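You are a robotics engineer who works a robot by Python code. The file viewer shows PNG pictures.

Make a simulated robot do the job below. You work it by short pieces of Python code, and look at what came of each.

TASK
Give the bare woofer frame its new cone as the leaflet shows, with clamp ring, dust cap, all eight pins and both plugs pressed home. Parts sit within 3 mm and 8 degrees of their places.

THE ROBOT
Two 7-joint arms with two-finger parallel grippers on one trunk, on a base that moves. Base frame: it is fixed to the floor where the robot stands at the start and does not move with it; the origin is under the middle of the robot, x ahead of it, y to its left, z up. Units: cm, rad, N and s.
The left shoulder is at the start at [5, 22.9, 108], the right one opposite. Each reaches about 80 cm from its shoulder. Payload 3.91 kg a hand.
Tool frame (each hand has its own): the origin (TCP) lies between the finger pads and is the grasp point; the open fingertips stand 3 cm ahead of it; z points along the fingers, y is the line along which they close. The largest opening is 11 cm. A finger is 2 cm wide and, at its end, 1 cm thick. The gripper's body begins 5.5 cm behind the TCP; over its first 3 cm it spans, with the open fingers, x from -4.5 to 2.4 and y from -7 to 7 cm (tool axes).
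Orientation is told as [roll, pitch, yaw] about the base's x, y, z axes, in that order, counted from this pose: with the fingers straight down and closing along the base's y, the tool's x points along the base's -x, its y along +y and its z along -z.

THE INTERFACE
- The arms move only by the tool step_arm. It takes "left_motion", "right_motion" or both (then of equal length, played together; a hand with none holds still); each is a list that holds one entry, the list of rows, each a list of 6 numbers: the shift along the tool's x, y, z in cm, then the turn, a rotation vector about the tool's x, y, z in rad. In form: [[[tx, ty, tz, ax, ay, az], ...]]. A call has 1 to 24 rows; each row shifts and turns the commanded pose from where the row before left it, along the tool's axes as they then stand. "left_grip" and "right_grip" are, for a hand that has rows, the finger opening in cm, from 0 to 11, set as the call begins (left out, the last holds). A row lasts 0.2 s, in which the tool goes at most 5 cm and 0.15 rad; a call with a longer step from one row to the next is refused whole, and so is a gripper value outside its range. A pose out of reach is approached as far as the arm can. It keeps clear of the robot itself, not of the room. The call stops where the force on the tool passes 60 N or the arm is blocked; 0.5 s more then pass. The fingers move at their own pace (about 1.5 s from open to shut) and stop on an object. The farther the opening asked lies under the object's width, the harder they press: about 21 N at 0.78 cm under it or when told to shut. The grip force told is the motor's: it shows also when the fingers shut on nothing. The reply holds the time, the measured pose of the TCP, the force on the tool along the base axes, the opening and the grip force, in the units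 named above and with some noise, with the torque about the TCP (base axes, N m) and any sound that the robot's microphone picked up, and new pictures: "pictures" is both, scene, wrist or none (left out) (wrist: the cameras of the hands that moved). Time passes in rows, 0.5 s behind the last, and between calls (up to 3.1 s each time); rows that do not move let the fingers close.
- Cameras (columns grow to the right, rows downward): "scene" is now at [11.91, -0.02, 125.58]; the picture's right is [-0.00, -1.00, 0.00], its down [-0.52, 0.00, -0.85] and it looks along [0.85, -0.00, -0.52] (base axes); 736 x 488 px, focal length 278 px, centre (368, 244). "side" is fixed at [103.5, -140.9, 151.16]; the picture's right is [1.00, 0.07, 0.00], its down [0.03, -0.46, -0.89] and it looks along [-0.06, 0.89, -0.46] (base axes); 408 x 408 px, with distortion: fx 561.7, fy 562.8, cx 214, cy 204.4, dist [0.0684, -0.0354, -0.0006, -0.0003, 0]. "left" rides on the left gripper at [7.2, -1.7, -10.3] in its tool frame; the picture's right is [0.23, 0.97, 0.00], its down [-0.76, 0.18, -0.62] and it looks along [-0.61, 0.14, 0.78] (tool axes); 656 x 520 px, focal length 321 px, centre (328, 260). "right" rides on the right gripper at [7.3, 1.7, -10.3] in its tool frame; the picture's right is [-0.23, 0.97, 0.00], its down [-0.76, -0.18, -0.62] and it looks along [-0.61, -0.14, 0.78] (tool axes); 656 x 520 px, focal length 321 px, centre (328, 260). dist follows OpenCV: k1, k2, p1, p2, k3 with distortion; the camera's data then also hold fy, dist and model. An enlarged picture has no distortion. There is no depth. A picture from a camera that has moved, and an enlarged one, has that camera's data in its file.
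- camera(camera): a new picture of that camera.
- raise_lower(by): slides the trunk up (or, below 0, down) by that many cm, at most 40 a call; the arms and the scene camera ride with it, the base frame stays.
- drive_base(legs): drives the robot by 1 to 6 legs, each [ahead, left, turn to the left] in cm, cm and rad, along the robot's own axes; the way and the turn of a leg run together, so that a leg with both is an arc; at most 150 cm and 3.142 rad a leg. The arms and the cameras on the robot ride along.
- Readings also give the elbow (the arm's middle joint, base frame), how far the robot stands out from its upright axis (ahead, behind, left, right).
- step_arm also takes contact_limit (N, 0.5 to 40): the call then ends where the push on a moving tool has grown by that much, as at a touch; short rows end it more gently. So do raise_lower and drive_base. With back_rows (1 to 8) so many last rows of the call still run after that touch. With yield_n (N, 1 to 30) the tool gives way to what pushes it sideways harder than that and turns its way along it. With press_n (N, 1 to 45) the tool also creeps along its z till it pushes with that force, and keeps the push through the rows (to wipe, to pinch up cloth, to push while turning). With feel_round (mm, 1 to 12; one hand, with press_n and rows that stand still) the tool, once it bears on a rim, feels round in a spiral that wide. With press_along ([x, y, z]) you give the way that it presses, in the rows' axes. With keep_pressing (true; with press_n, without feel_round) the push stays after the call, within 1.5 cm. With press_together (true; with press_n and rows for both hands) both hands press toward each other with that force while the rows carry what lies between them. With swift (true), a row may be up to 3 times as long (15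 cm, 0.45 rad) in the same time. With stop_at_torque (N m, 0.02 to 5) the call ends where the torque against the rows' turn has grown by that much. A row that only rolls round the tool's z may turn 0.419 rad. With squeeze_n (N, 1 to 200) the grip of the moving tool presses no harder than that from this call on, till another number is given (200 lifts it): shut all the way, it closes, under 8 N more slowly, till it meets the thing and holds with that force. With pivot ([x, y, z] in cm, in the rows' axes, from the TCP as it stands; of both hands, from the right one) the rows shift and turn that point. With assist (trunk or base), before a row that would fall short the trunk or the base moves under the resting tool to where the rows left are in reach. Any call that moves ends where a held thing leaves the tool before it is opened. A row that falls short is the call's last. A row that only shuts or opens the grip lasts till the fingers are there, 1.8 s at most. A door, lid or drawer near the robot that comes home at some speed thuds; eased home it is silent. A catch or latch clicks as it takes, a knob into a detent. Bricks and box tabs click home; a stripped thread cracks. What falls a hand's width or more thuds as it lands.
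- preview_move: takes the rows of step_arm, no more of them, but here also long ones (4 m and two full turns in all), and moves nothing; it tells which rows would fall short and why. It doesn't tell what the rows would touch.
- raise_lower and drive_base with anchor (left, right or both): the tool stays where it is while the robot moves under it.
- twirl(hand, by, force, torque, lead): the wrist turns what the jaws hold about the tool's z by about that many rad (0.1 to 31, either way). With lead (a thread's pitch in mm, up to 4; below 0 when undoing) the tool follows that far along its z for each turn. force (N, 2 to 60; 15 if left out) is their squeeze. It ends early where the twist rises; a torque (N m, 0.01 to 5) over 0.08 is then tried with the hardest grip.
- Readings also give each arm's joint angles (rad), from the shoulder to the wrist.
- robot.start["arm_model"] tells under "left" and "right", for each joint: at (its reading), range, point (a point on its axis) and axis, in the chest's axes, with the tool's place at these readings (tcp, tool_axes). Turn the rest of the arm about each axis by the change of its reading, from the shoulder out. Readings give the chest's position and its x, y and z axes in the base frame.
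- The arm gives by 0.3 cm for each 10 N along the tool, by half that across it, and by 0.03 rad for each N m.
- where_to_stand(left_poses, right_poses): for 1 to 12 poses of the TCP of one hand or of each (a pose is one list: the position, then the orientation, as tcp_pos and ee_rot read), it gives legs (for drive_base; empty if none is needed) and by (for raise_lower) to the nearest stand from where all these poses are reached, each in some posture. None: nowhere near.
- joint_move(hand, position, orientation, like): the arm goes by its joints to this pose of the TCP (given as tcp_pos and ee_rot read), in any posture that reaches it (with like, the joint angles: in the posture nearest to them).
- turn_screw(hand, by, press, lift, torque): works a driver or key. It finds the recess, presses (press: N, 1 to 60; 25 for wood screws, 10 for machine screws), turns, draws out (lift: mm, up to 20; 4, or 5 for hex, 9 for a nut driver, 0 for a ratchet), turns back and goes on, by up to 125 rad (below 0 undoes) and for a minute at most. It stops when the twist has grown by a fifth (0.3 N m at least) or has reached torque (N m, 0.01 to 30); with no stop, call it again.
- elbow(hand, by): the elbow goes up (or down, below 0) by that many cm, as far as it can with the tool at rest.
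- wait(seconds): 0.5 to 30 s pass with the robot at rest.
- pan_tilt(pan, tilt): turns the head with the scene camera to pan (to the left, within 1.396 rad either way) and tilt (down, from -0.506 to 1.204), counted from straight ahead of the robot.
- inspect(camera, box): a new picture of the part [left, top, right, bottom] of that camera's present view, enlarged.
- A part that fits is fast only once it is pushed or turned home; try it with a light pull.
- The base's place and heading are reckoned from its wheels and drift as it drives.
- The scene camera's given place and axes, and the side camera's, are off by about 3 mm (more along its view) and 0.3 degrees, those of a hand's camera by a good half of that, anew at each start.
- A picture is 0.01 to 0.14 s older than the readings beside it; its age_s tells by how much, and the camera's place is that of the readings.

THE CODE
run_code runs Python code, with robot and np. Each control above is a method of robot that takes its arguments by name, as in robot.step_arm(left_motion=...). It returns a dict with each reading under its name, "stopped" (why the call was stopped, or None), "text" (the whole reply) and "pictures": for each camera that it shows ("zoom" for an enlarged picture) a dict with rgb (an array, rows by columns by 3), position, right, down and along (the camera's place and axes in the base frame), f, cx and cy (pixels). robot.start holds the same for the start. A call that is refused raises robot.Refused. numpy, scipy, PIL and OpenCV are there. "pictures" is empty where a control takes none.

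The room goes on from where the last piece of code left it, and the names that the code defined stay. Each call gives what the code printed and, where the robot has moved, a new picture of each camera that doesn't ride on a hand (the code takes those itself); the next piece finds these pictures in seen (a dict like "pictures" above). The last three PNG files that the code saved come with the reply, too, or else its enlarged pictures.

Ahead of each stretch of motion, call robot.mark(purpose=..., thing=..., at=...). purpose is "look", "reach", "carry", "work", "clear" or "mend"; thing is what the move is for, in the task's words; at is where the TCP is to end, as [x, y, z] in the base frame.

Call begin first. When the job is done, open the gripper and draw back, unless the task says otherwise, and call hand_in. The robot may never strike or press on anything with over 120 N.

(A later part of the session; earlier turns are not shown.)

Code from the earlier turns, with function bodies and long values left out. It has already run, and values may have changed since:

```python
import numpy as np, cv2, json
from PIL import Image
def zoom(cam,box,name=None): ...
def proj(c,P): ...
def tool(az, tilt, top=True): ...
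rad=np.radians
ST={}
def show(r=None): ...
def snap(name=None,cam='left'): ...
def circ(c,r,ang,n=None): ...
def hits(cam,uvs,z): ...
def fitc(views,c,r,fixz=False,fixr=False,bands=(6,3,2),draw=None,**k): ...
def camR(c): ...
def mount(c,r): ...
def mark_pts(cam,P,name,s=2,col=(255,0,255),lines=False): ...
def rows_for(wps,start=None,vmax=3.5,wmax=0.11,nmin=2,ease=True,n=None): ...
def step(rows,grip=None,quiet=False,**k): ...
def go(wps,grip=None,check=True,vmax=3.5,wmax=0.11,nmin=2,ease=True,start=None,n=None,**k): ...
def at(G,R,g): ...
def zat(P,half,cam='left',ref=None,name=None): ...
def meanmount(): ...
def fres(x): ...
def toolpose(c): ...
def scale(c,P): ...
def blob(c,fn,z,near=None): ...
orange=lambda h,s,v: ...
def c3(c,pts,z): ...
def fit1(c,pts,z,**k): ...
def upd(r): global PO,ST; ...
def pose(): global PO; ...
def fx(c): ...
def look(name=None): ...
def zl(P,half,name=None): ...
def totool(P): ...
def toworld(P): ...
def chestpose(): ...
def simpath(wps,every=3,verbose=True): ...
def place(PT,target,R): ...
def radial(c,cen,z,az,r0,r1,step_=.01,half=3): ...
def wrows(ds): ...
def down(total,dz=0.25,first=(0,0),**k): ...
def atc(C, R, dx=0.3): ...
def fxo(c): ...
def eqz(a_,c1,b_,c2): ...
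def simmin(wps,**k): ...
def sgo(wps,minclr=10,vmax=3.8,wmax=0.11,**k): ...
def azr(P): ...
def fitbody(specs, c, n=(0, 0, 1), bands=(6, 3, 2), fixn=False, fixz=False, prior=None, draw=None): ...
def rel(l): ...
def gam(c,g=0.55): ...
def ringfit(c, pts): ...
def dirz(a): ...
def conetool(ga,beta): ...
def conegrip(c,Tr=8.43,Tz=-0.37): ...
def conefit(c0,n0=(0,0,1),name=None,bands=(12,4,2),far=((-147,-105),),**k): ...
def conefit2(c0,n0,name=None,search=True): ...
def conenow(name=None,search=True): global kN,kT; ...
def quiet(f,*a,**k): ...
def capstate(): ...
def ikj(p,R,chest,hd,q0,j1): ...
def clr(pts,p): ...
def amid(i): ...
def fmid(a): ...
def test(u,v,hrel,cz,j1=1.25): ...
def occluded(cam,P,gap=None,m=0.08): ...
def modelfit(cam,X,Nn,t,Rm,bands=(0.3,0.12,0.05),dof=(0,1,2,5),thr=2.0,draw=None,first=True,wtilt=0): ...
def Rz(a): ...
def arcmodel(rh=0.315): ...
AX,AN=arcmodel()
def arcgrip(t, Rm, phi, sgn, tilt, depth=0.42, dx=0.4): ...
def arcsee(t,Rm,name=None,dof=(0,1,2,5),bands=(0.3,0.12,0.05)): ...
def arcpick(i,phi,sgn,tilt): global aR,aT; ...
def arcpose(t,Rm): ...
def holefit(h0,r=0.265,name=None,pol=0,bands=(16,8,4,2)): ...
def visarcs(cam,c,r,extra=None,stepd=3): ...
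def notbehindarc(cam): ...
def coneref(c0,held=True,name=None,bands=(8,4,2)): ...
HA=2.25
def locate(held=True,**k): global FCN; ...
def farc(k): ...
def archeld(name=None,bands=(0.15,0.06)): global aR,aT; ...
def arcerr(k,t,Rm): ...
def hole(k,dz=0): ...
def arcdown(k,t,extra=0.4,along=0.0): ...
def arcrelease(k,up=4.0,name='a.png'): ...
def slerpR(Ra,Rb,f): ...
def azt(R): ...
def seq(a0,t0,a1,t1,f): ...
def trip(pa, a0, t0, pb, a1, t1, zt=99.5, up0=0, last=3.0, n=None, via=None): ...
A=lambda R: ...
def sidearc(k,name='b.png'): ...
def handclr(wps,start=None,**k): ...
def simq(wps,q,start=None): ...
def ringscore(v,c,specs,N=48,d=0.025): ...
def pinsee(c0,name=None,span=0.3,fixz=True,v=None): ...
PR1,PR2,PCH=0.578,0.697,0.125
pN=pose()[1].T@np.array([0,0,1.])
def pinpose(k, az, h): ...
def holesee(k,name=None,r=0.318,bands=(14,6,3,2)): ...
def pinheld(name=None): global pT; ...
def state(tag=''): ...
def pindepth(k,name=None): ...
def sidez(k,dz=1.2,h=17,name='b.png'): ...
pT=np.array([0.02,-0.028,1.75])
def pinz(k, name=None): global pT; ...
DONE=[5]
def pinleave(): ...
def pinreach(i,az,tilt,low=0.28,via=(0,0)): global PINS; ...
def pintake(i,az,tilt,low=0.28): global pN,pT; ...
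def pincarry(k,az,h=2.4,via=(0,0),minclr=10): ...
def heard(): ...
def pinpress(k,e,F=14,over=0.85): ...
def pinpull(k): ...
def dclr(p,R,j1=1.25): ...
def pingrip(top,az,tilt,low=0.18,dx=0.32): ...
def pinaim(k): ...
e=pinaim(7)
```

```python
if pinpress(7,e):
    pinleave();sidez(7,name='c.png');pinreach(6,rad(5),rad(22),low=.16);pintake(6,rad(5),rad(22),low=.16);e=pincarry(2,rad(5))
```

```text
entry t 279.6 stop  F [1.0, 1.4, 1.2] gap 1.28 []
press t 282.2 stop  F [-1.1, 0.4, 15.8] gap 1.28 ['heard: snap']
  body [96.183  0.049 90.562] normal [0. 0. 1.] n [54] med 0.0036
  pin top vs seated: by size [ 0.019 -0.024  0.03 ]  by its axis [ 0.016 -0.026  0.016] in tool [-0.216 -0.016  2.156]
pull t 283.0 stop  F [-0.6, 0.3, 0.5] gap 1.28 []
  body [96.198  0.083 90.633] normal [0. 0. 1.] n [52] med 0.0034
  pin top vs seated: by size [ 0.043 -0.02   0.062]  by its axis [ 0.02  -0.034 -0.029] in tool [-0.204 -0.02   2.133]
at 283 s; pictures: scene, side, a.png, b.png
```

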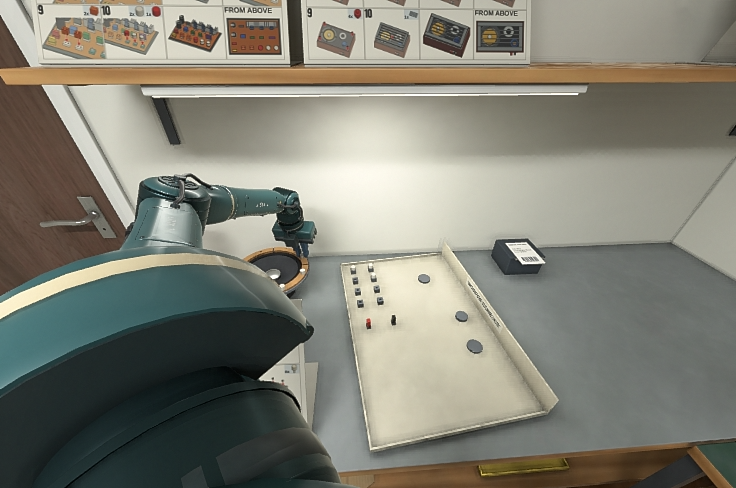

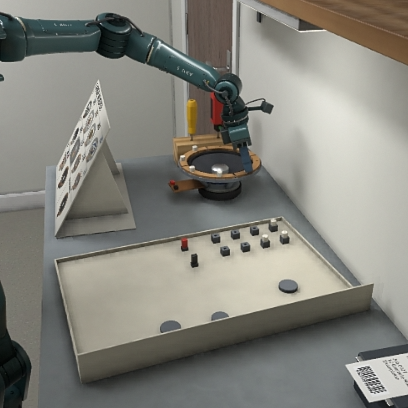

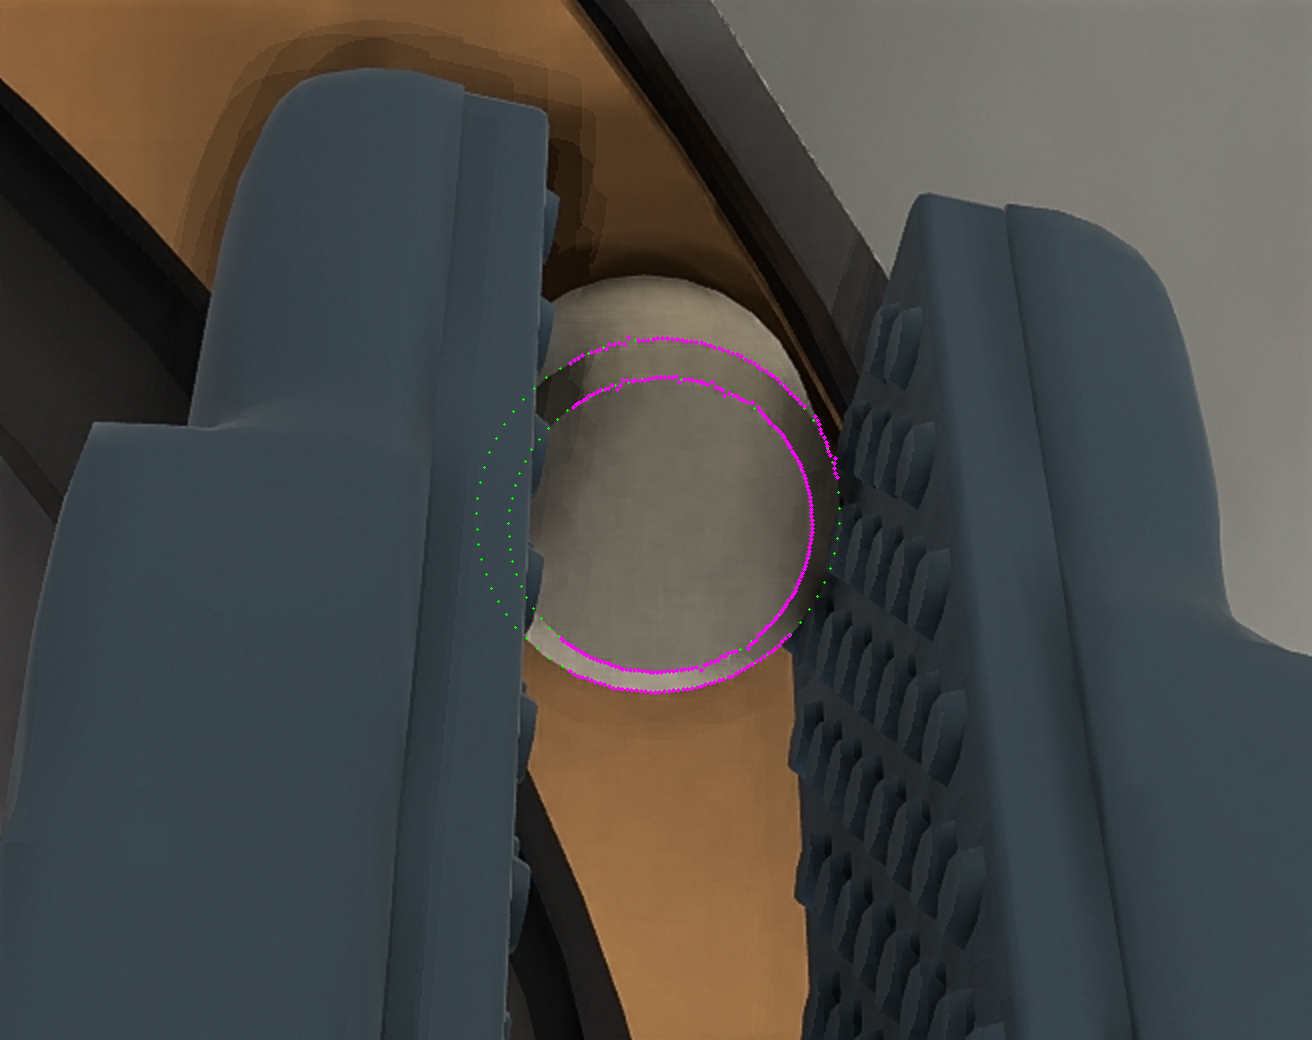

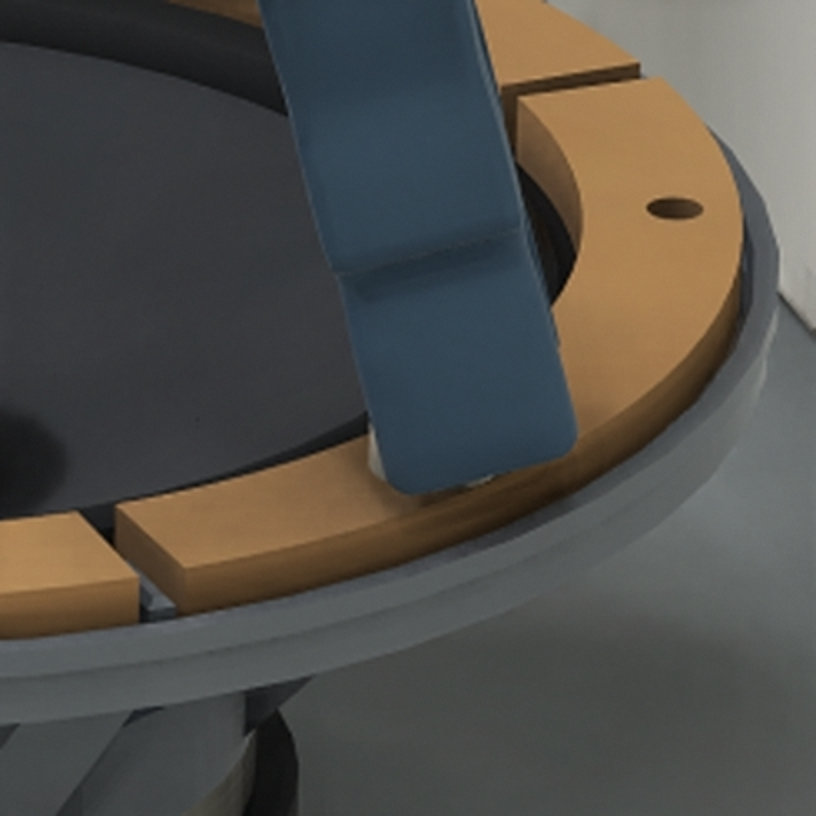

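```python
def pinpull(k,comp=0.055):
    for _ in range(2):
        up=(ST['left_contact_force'][2]+4.5)*comp
        if ST['left_contact_force'][2]>-2.5: step(wrows([[0,0,up/2]]*2+[[0,0,0]]*2),quiet=True)
    state('pull');d=pinz(k,'a.png');sidez(k);ok=ST['left_contact_force'][2]<-2 and d[2]<0.18
    if ok: DONE.append(k)
    return ok
if pinpull(7):
    pinleave();sidez(7,name='c.png');pinreach(6,rad(5),rad(22),low=.16);pintake(6,rad(5),rad(22),low=.16);e=pincarry(2,rad(5))
```

```text
pull t 283.9 stop  F [-0.3, -1.1, -7.2] gap 1.28 []
  body [96.191  0.087 90.581] normal [0. 0. 1.] n [52] med 0.0045
  pin top vs seated: by size [ 0.057 -0.028  0.099]  by its axis [ 0.026 -0.045 -0.018] in tool [-0.197 -0.022  2.12 ]
left t 286.3 stop  F [0.1, -0.1, 0.9] gap 2.86 []
  hand clearance: leaflet 23.8, drivers 25.5, deepest u 102.1
  sim err 0.00 clr 11.9 dmax 56.1 rows 8 q [ 1.19  1.   -1.67  0.95 -1.8   0.82  0.82]
over pin t 288.4 stop  F [-0.3, -0.3, -0.3] gap 2.86 []
  pin [108.215 -28.466  85.31 ] vs guess [ 0.05 -0.11  0.  ] by size z 85.31
  before grip, in tool [-0.437 -0.016  2.256] [-0.398 -0.025  2.193]
grip t 290.1 stop  F [0.8, 0.1, -0.5] gap 1.25 []
  in tool [-0.443 -0.007  2.264] [-0.404 -0.019  2.197]
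  hand clearance: leaflet 22.1, drivers 5.3, deepest u 98.2
  sim err 0.00 clr 11.5 dmax 56.4 rows 16 q [ 1.35  1.77 -1.97  0.98 -1.05  0.72 -0.26]
over hole t 294.2 stop  F [0.4, -0.1, -1.0] gap 1.25 []
  body [96.299 -0.053 90.598] normal [0. 0. 1.] n [124] med 0.0043
  pin in tool [-0.426 -0.014  2.229] free [-0.404 -0.021  2.191]
  model [99.725  9.305 91.628] az 69.74 normal [0. 0. 1.] n 128 med 0.0099
  arc hole vs rim hole [-0.033  0.012  0.   ]
  error [-0.06   0.259  2.459] lean [ 0.005 -0.001  1.   ]
at 294 s; pictures: scene, side, c.png, a.png, b.png
```

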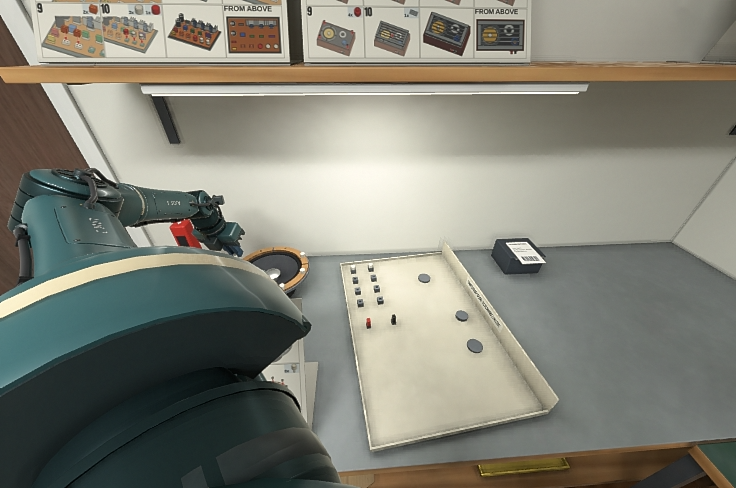

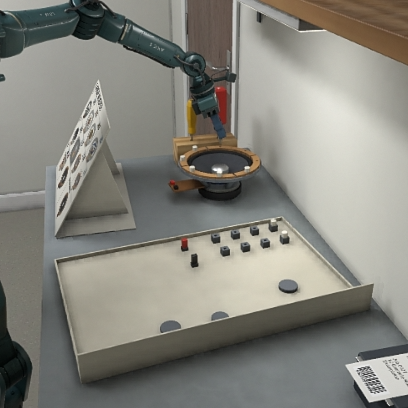

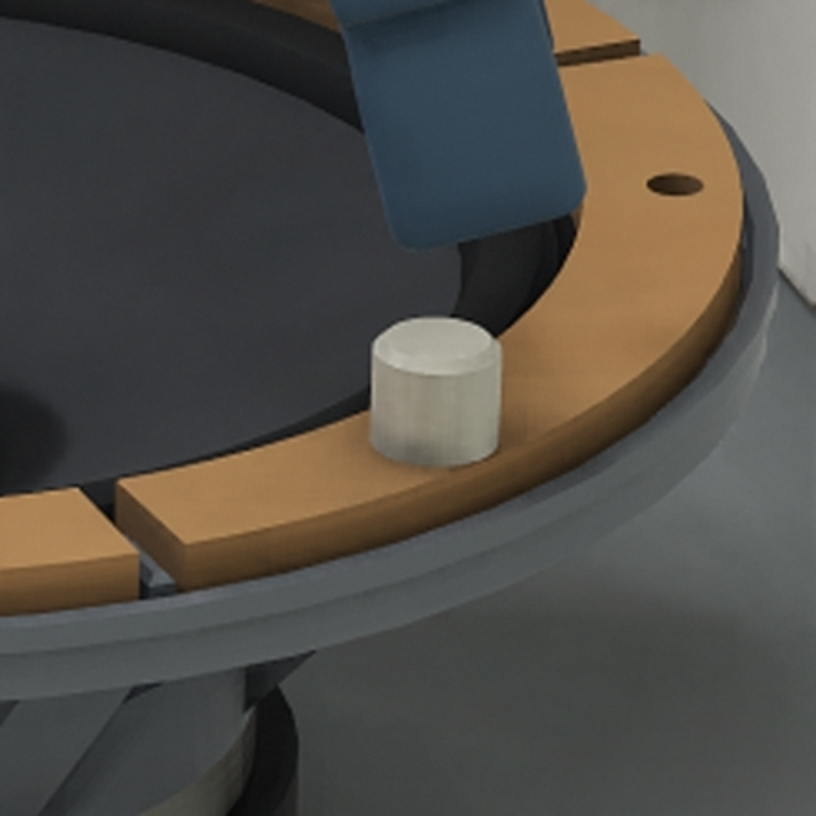

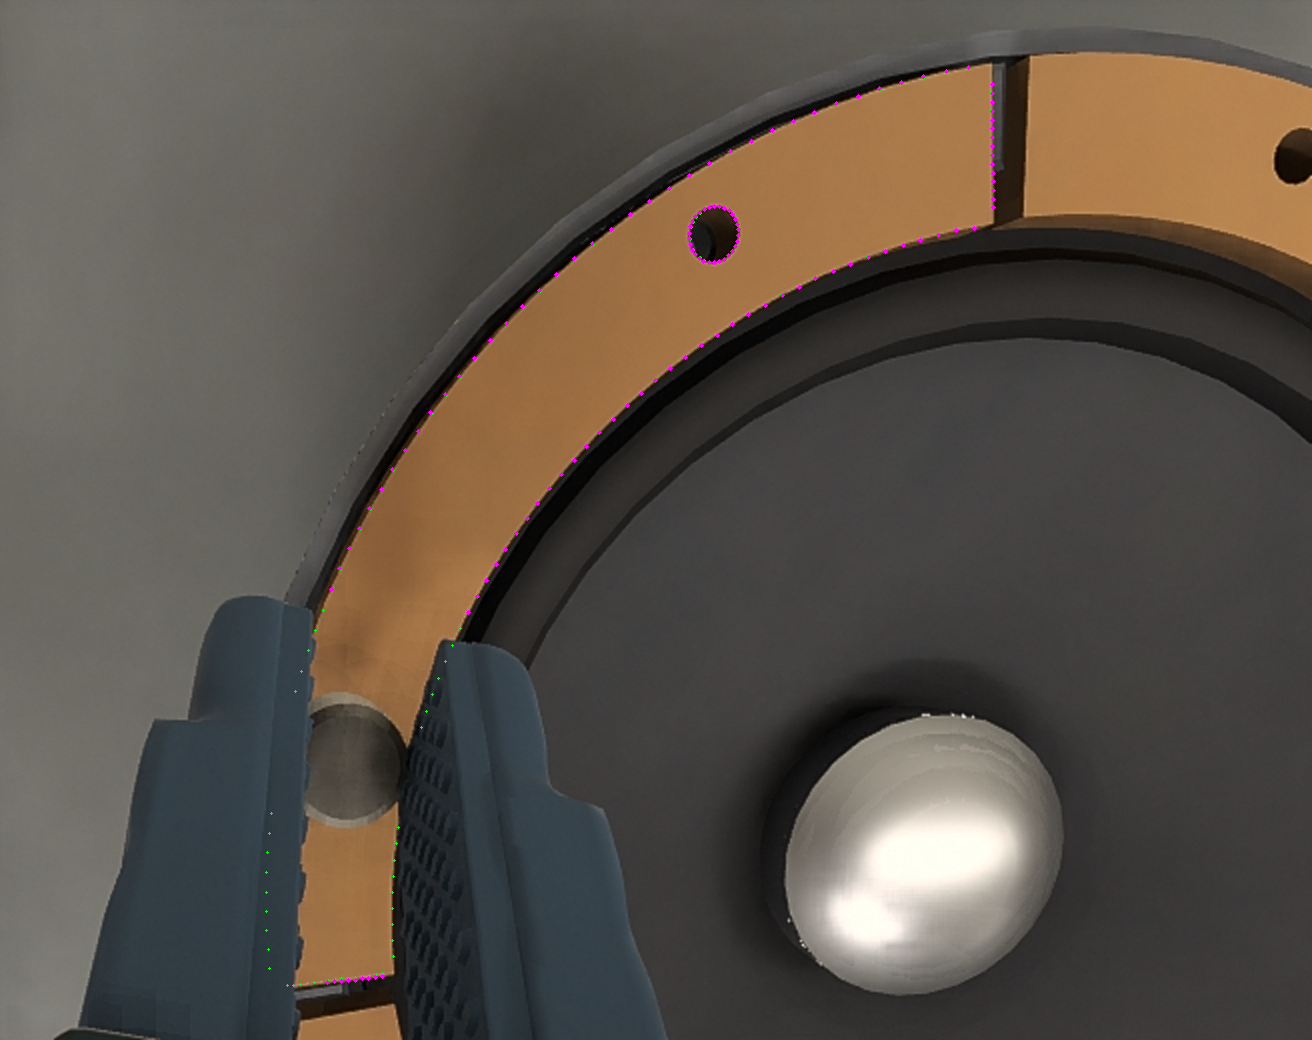

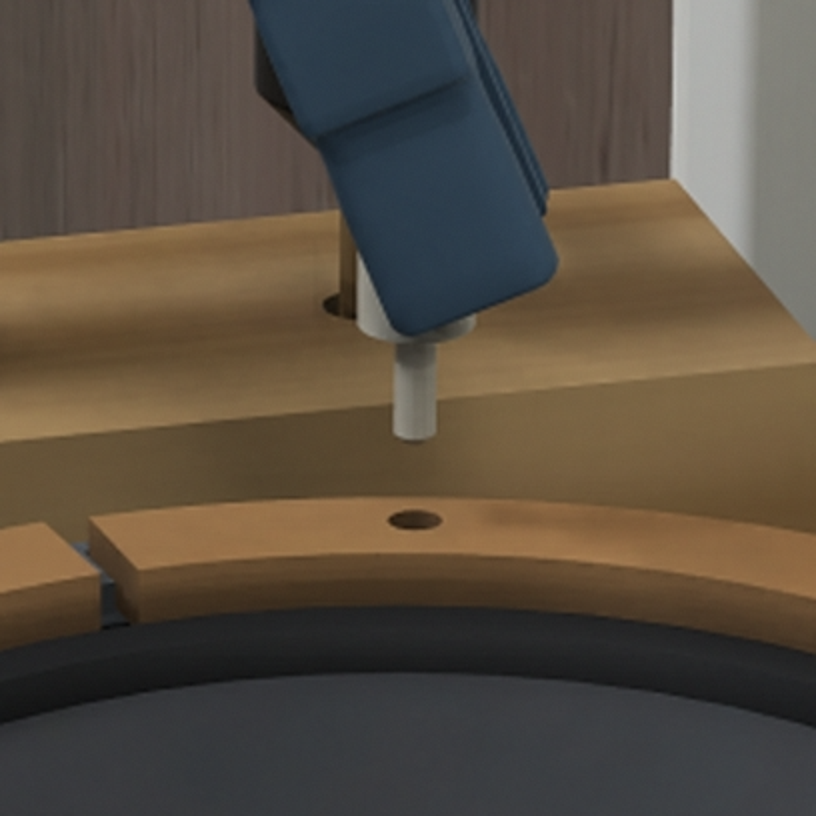

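```python
e[0]=-0.048
if pinpress(2,e,over=1.0):
    pinleave();sidez(2,name='c.png');pinreach(3,rad(10),rad(28),low=.13);pintake(3,rad(10),rad(28),low=.13);e=pincarry(0,rad(10))
```

```text
entry t 295.4 stop  F [-0.2, 0.2, 3.4] gap 1.26 []
press t 298.7 stop stopped in row 13 (lef F [-1.9, -0.6, 3.6] gap 1.26 ['heard: snap']
  body [96.216 -0.002 90.582] normal [0. 0. 1.] n [116] med 0.0043
  pin top vs seated: by size [-0.002  0.074  0.079]  by its axis [-0.038  0.038 -0.184] in tool [-0.335 -0.031  2.013]
pull t 299.5 stop  F [-1.3, 1.7, -6.9] gap 1.26 []
  body [96.159  0.044 90.596] normal [0. 0. 1.] n [116] med 0.0045
  pin top vs seated: by size [-0.001  0.052  0.12 ]  by its axis [-0.026  0.029 -0.056] in tool [-0.33  -0.036  2.005]
left t 301.9 stop  F [0.5, -0.2, -0.3] gap 2.95 []
  hand clearance: leaflet 23.6, drivers 6.7, deepest u 100.5
  sim err 0.00 clr 11.8 dmax 56.7 rows 12 q [ 1.15  1.09 -1.68  0.9  -1.83  0.7   0.84]
over pin t 304.7 stop  F [0.0, -0.2, 0.3] gap 2.95 []
  pin [110.357 -21.026  85.31 ] vs guess [ 0.13 -0.18  0.  ] by size z 85.35
  before grip, in tool [-0.281 -0.01   2.202] [-0.253 -0.017  2.15 ]
grip t 306.5 stop  F [-0.1, 0.9, -0.4] gap 1.28 []
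  in tool [-0.273 -0.016  2.179] [-0.232 -0.029  2.108]
  hand clearance: leaflet 24.9, drivers 18.4, deepest u 103.1
  sim err 0.00 clr 11.3 dmax 57.1 rows 10 q [ 1.13  1.5  -1.66  0.91 -1.36  0.66  0.2 ]
over hole t 309.3 stop  F [-0.3, -0.3, 0.6] gap 1.28 []
  body [96.328  0.014 91.244] normal [0. 0. 1.] n [10] med 0.0053
  pin in tool [-0.254 -0.023  2.143] free [-0.244 -0.027  2.124]
  model [105.662  -3.418  92.274] az -19.51 normal [0. 0. 1.] n 36 med 0.0072
  arc hole vs rim hole [-0.078  0.035  0.   ]
  error [-0.106  0.211  1.792] lean [0.001 0.    1.   ]
at 309 s; pictures: scene, side, c.png, a.png, b.png
```

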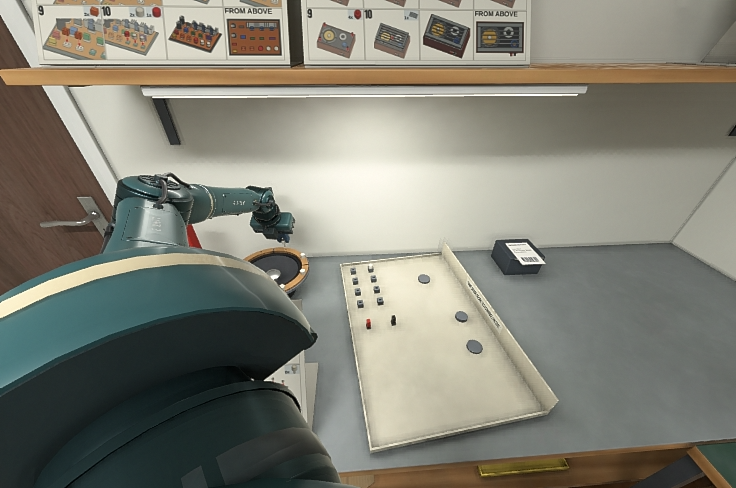

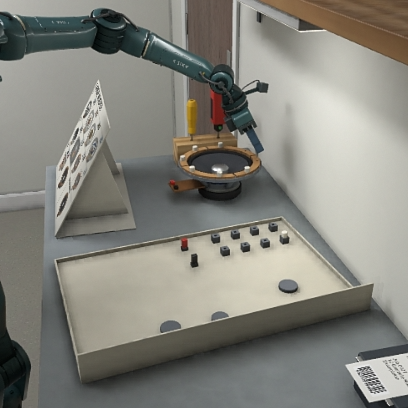

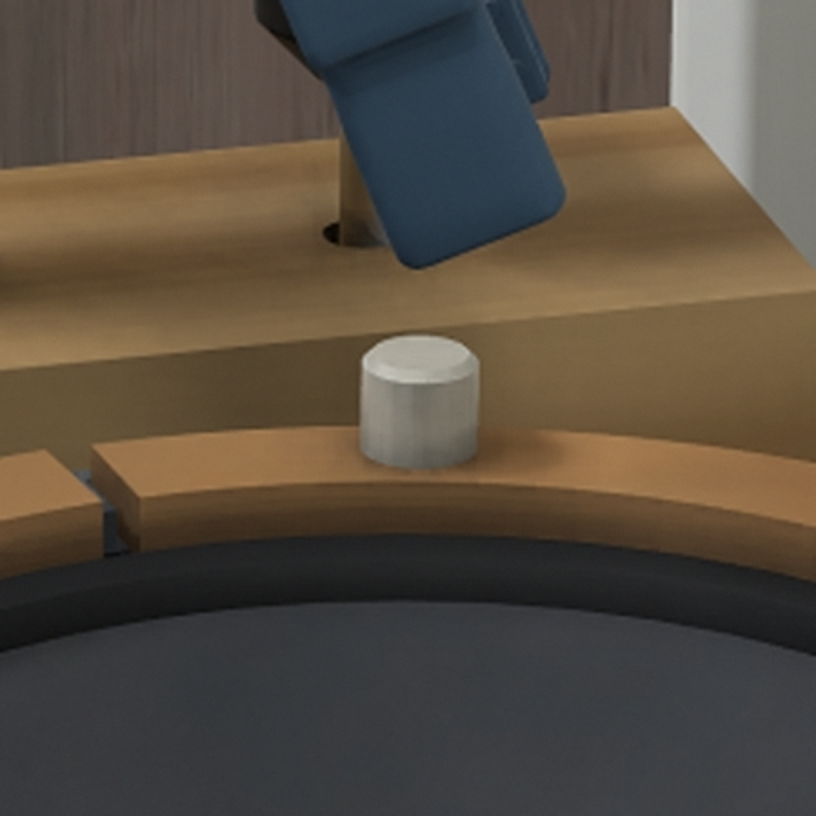

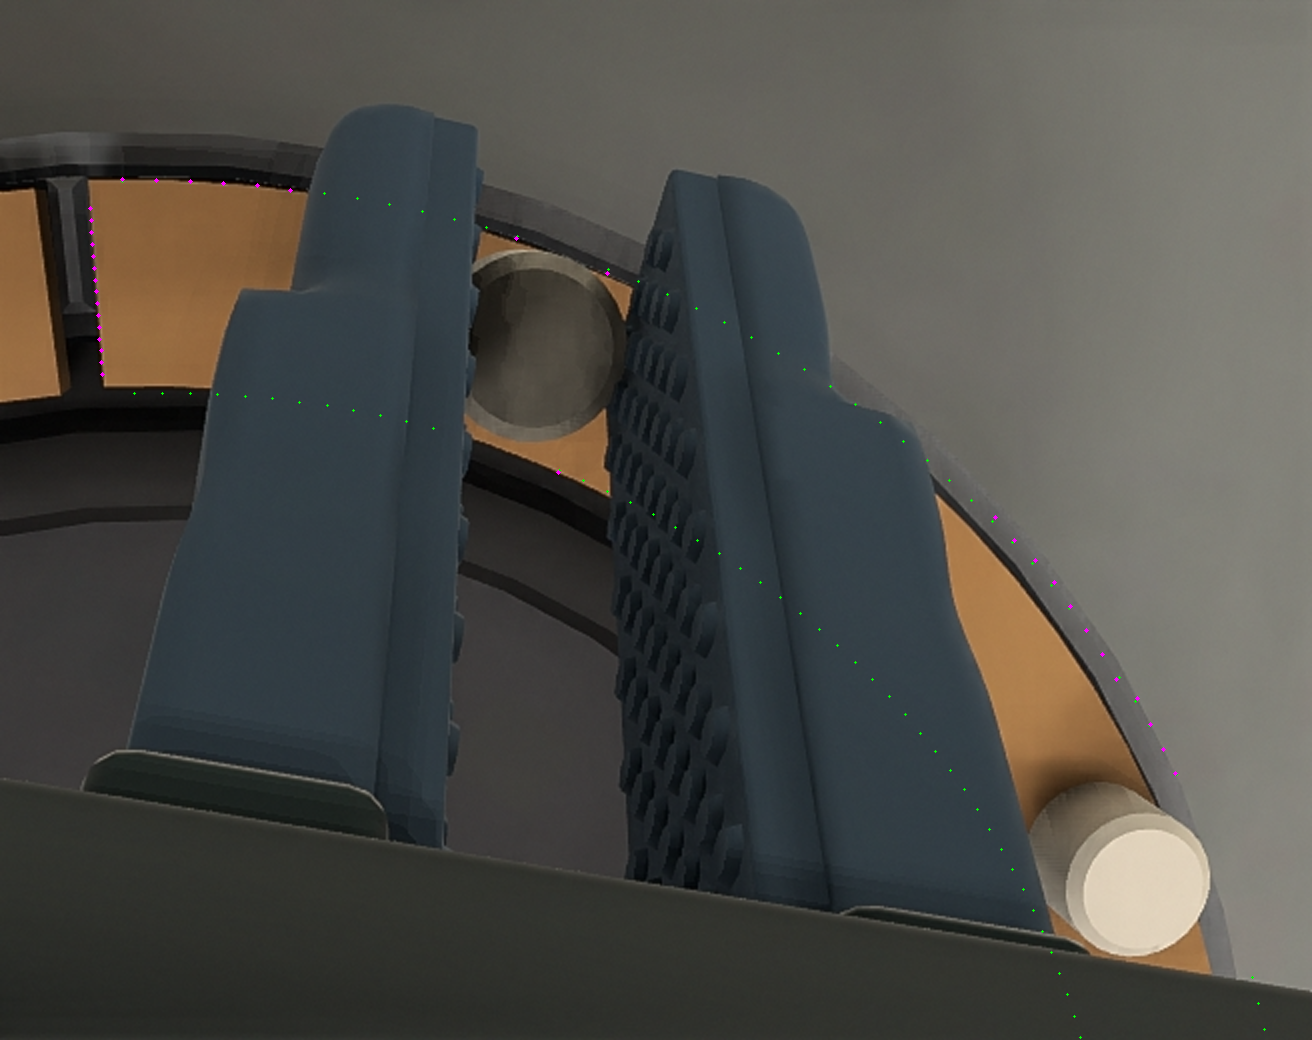

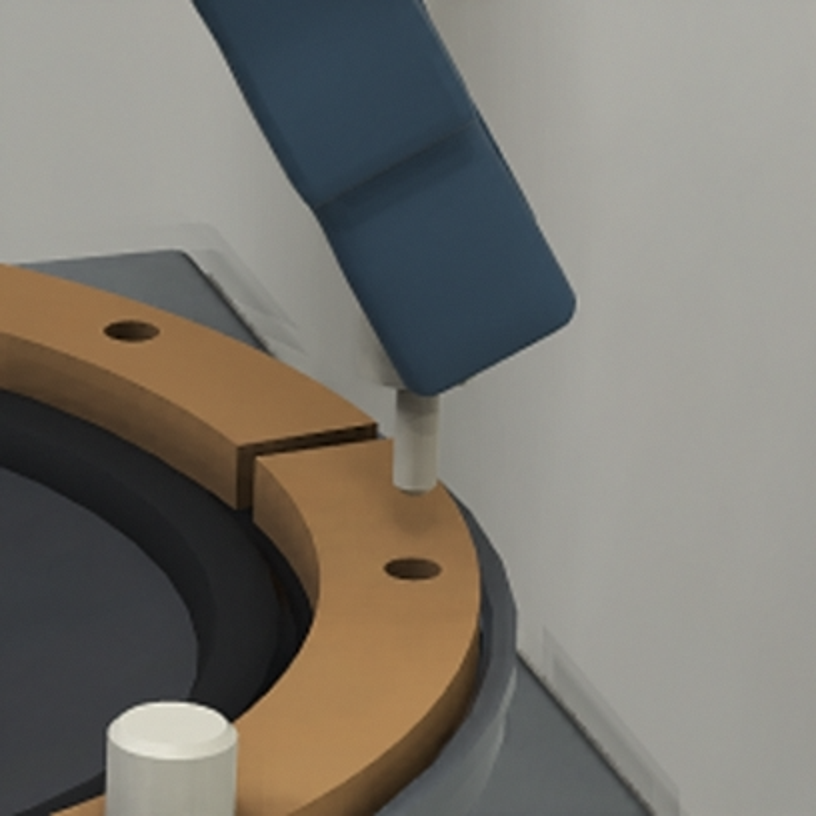

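```python
FCN=np.array([96.25,0.05,90.84])
RX=np.concatenate([AX@farc(k)[1].T+farc(k)[0]-FCN for k in range(4)]);RN=np.concatenate([AN@farc(k)[1].T for k in range(4)])
def ringloc(held=None,name='a.png',dof=(0,1,2,5),bands=(0.25,0.12,0.06)):
    global FCN
    ref=look();P=RX+FCN;q=proj(ref,P);ok0=~occluded(ref,P)&(q[:,0]>0)&(q[:,0]<656)&(q[:,1]>0)&(q[:,1]<400);x0,y0=np.maximum(q[ok0].min(0)-15,0);x1,y1=np.minimum(q[ok0].max(0)+15,[656,520])
    v=fx(zoom('left',[x0,y0,x1,y1]));cam=v['position'];ok=ok0.copy()
    for top in ([held] if held is not None else [])+[hole(j,2.0) for j in DONE]:
        for dz in (0,-.6,-1.2):
            Q=cam+(P-cam)*((top[2]+dz-cam[2])/(P[:,2]-cam[2]))[:,None];ok&=np.linalg.norm(Q[:,:2]-top[:2],axis=1)>.85
    d=cam-P;ok&=(np.sum(d*RN,1)/d[:,2]<0.03)|(np.sum(d*RN,1)/d[:,2]>0.25)      # skip edges with a sliver of side wall showing
    t,Rm=modelfit(v,RX[ok],RN[ok],FCN,np.eye(3),bands=bands,dof=dof,draw=name);return t,Rm
c=pinheld();t,Rm=ringloc(c)
for k in (0,1,7): print(k,(t+Rm@(hole(k,.8)-FCN)).round(3))
print('pin 7 top',pinsee(t+Rm@(hole(7,2.0)-FCN),span=.2).round(3))
print('hole 1',holefit(t+Rm@(hole(1,.8)-FCN),.323))
print('held',c.round(3))
```

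```text
pin in tool [-0.254 -0.023  2.143] free [-0.244 -0.027  2.125]
  model [96.23   0.039 90.634] az 0.48 normal [0. 0. 1.] n 100 med 0.0123
0 [106.338   0.521  91.434]
1 [103.037   7.527  91.434]
7 [103.718  -6.768  91.434]
pin 7 top [103.631  -6.909  92.634]
hole 1 (array([103.03970367,   7.52097934,  91.43401361]), np.float64(0.32878796921899717))
held [106.306   0.634  95.266]
at 309 s; pictures: a.png
```

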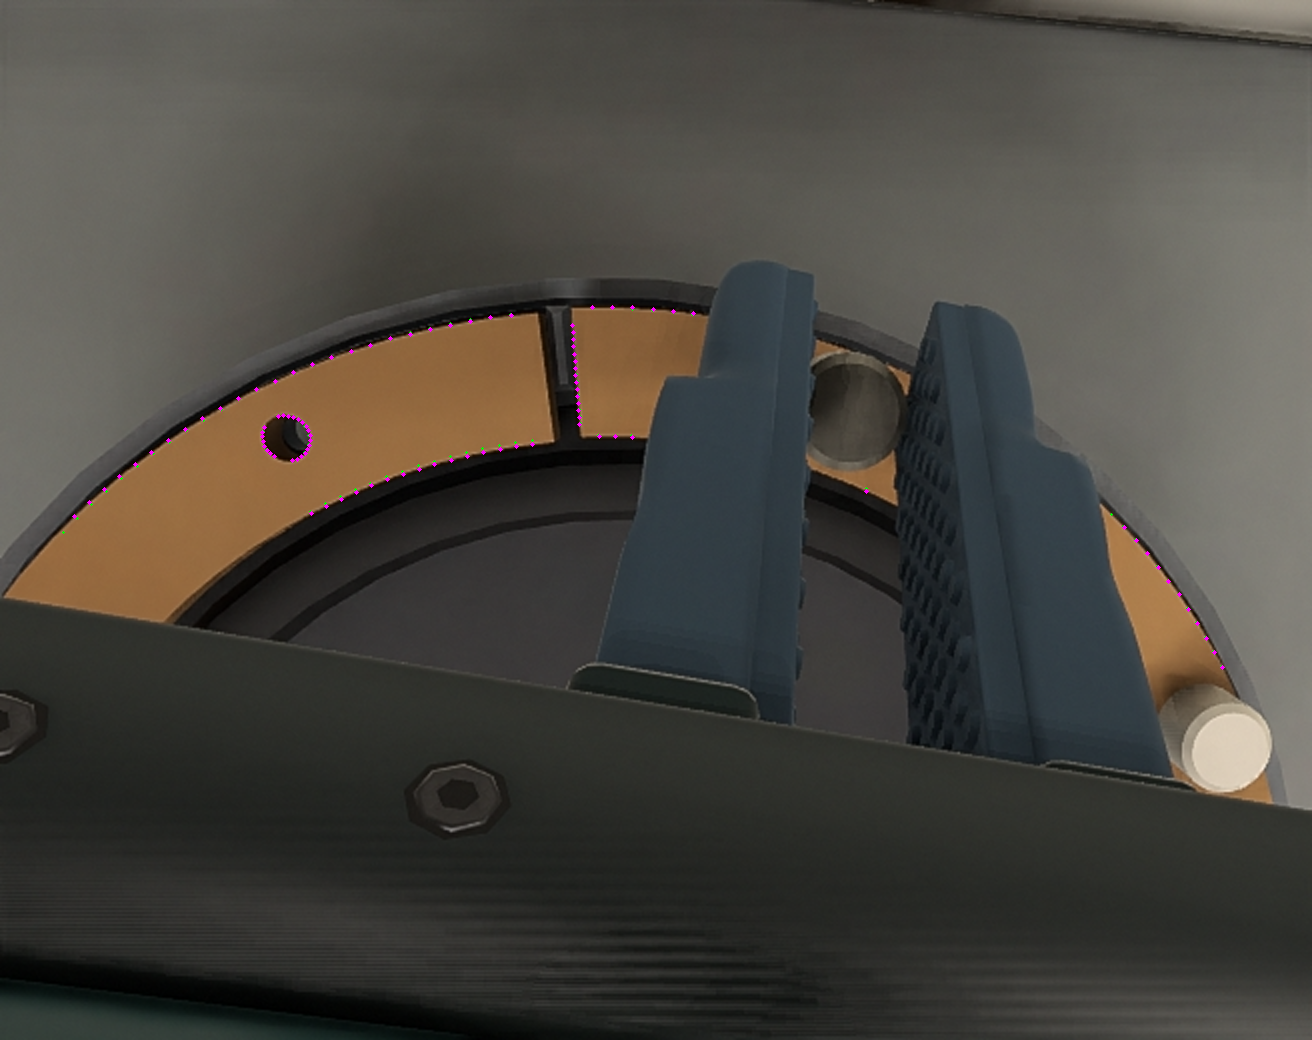

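```python
for z0 in (90.78,90.86):
    FCN=np.array([96.25,0.05,z0]);t,Rm=ringloc(c,dof=(0,1,5),name=None)
    h0=t+Rm@(hole(0,.8)-FCN);p7=pinsee(t+Rm@(hole(7,2.0)-FCN),span=.2);h1=holefit(t+Rm@(hole(1,.8)-FCN),.323)[0]
    m=(p7+h1)/2;d=(h1-p7)[:2];L=np.linalg.norm(d);nrm=np.array([d[1],-d[0]])/L
    print(z0,'h0',h0.round(3),'from neighbours',(m[:2]+nrm*10.12*(1-np.cos(rad(45)))).round(3),'chord',L.round(3),'of',(2*10.12*np.sin(rad(45))).round(3))
s=sidez(0,2.0,name=None);print((toworld(pT)-2.7*np.array([0,0,1])))
```

```text
model [96.203  0.048 90.78 ] az 0.04 normal [0. 0. 1.] n 100 med 0.0127
90.78 h0 [106.315   0.452  91.58 ] from neighbours [106.32    0.445] chord 14.324 of 14.312
  model [96.19   0.051 90.86 ] az -0.18 normal [0. 0. 1.] n 95 med 0.0085
90.86 h0 [106.303   0.417  91.66 ] from neighbours [106.332   0.454] chord 14.26 of 14.312
[106.30555523   0.63428563  92.56615528]
at 309 s; pictures: 1196_zoom.png, 1198_zoom.png, 1200_zoom.png
```

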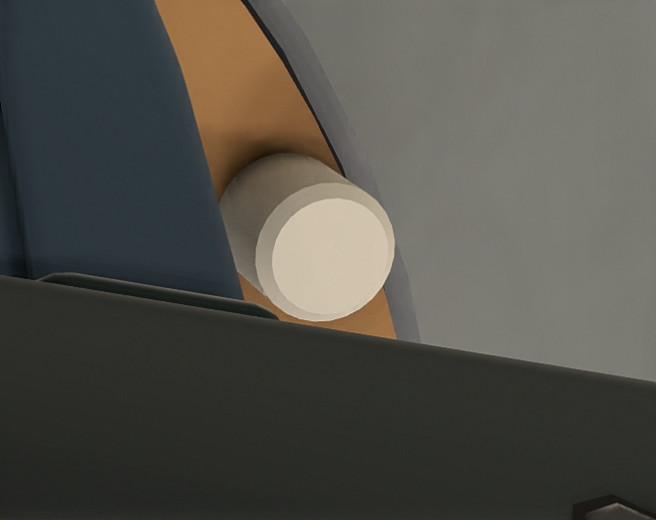

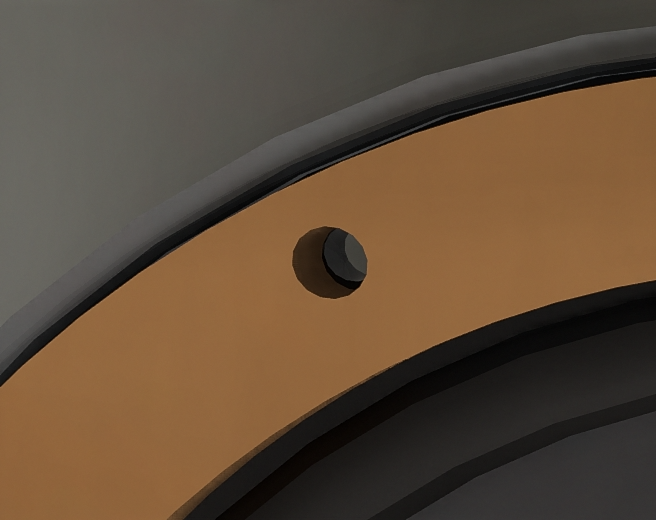

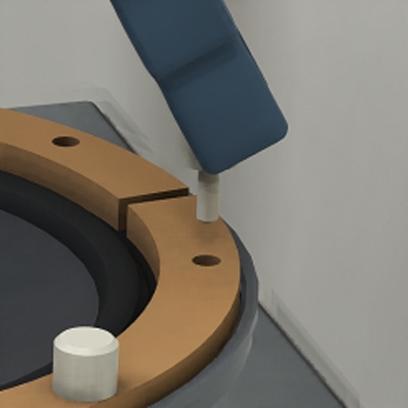

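```python
FCN=np.array([96.205,0.048,90.79]);e=np.array([-0.012,0.184,2.47])
pinz_cone=pinz
def pinz(k,name=None):
    global pT
    c=pinsee(toworld(pT),span=0.2);c=pinsee(c,name,span=0.04,fixz=False);print('  pin top vs seated',(c-hole(k,2.0)).round(3),'in tool',totool(c).round(3));pT=totool(c);return np.zeros(3)
def sidepin(k,name=None):
    F0=np.array([96.24,0.05,90.85]);top=F0+10.12*dirz(rad(HA+45*k))+[0,0,2.0]-[0.68,0,-0.25]
    side=robot.camera(camera='side')['pictures']['side'];q=proj(side,top-[0,0,.5])[0];s=dict(zoom('side',[q[0]-17,q[1]-17,q[0]+17,q[1]+17]));s['tp']=(np.zeros(3),np.eye(3))
    sc=ringscore(s,top,[(PR1,0),(PR2,-PCH)],d=0.06);best=top
    for sp,st in [(.24,.04),(.04,.01)]:
        g=np.arange(-sp,sp+1e-6,st);best=max([best+[x,0,z] for x in g for z in g],key=sc)
    if name:
        im=cv2.resize(s['rgb'],None,fx=2,fy=2,interpolation=cv2.INTER_CUBIC).copy()
        for r_,h_ in [(PR2,-PCH),(PR2,-1.2)]:
            for p_ in proj(s,circ(best+[0,0,h_],r_,np.radians(np.arange(0,360,20)))): cv2.circle(im,(int(p_[0]*2),int(p_[1]*2)),1,(0,200,0),-1)
        Image.fromarray(im).save(name)
    print('  side: pin',k,'top vs seated',(best-top).round(2));return best-top
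ok=pinpress(0,e,over=1.1);print(ok)
if ok:
    pinleave();sidepin(0,'c.png')
```

```text
entry t 310.5 stop  F [0.2, 0.7, 2.7] gap 1.28 []
press t 313.4 stop stopped in row 12 (lef F [-2.0, -1.3, 4.4] gap 1.28 ['heard: snap']
  pin top vs seated [ 0.093 -0.079  0.137] in tool [-0.219 -0.023  2.093]
pull t 314.3 stop  F [0.2, -0.1, -7.2] gap 1.28 []
  pin top vs seated [0.151 0.    0.151] in tool [-0.218 -0.024  2.09 ]
True
left t 316.7 stop  F [-0.1, 0.3, 0.1] gap 2.86 []
  side: pin 0 top vs seated [-0.04  0.    0.04]
at 317 s; pictures: scene, side, a.png, b.png, c.png
```

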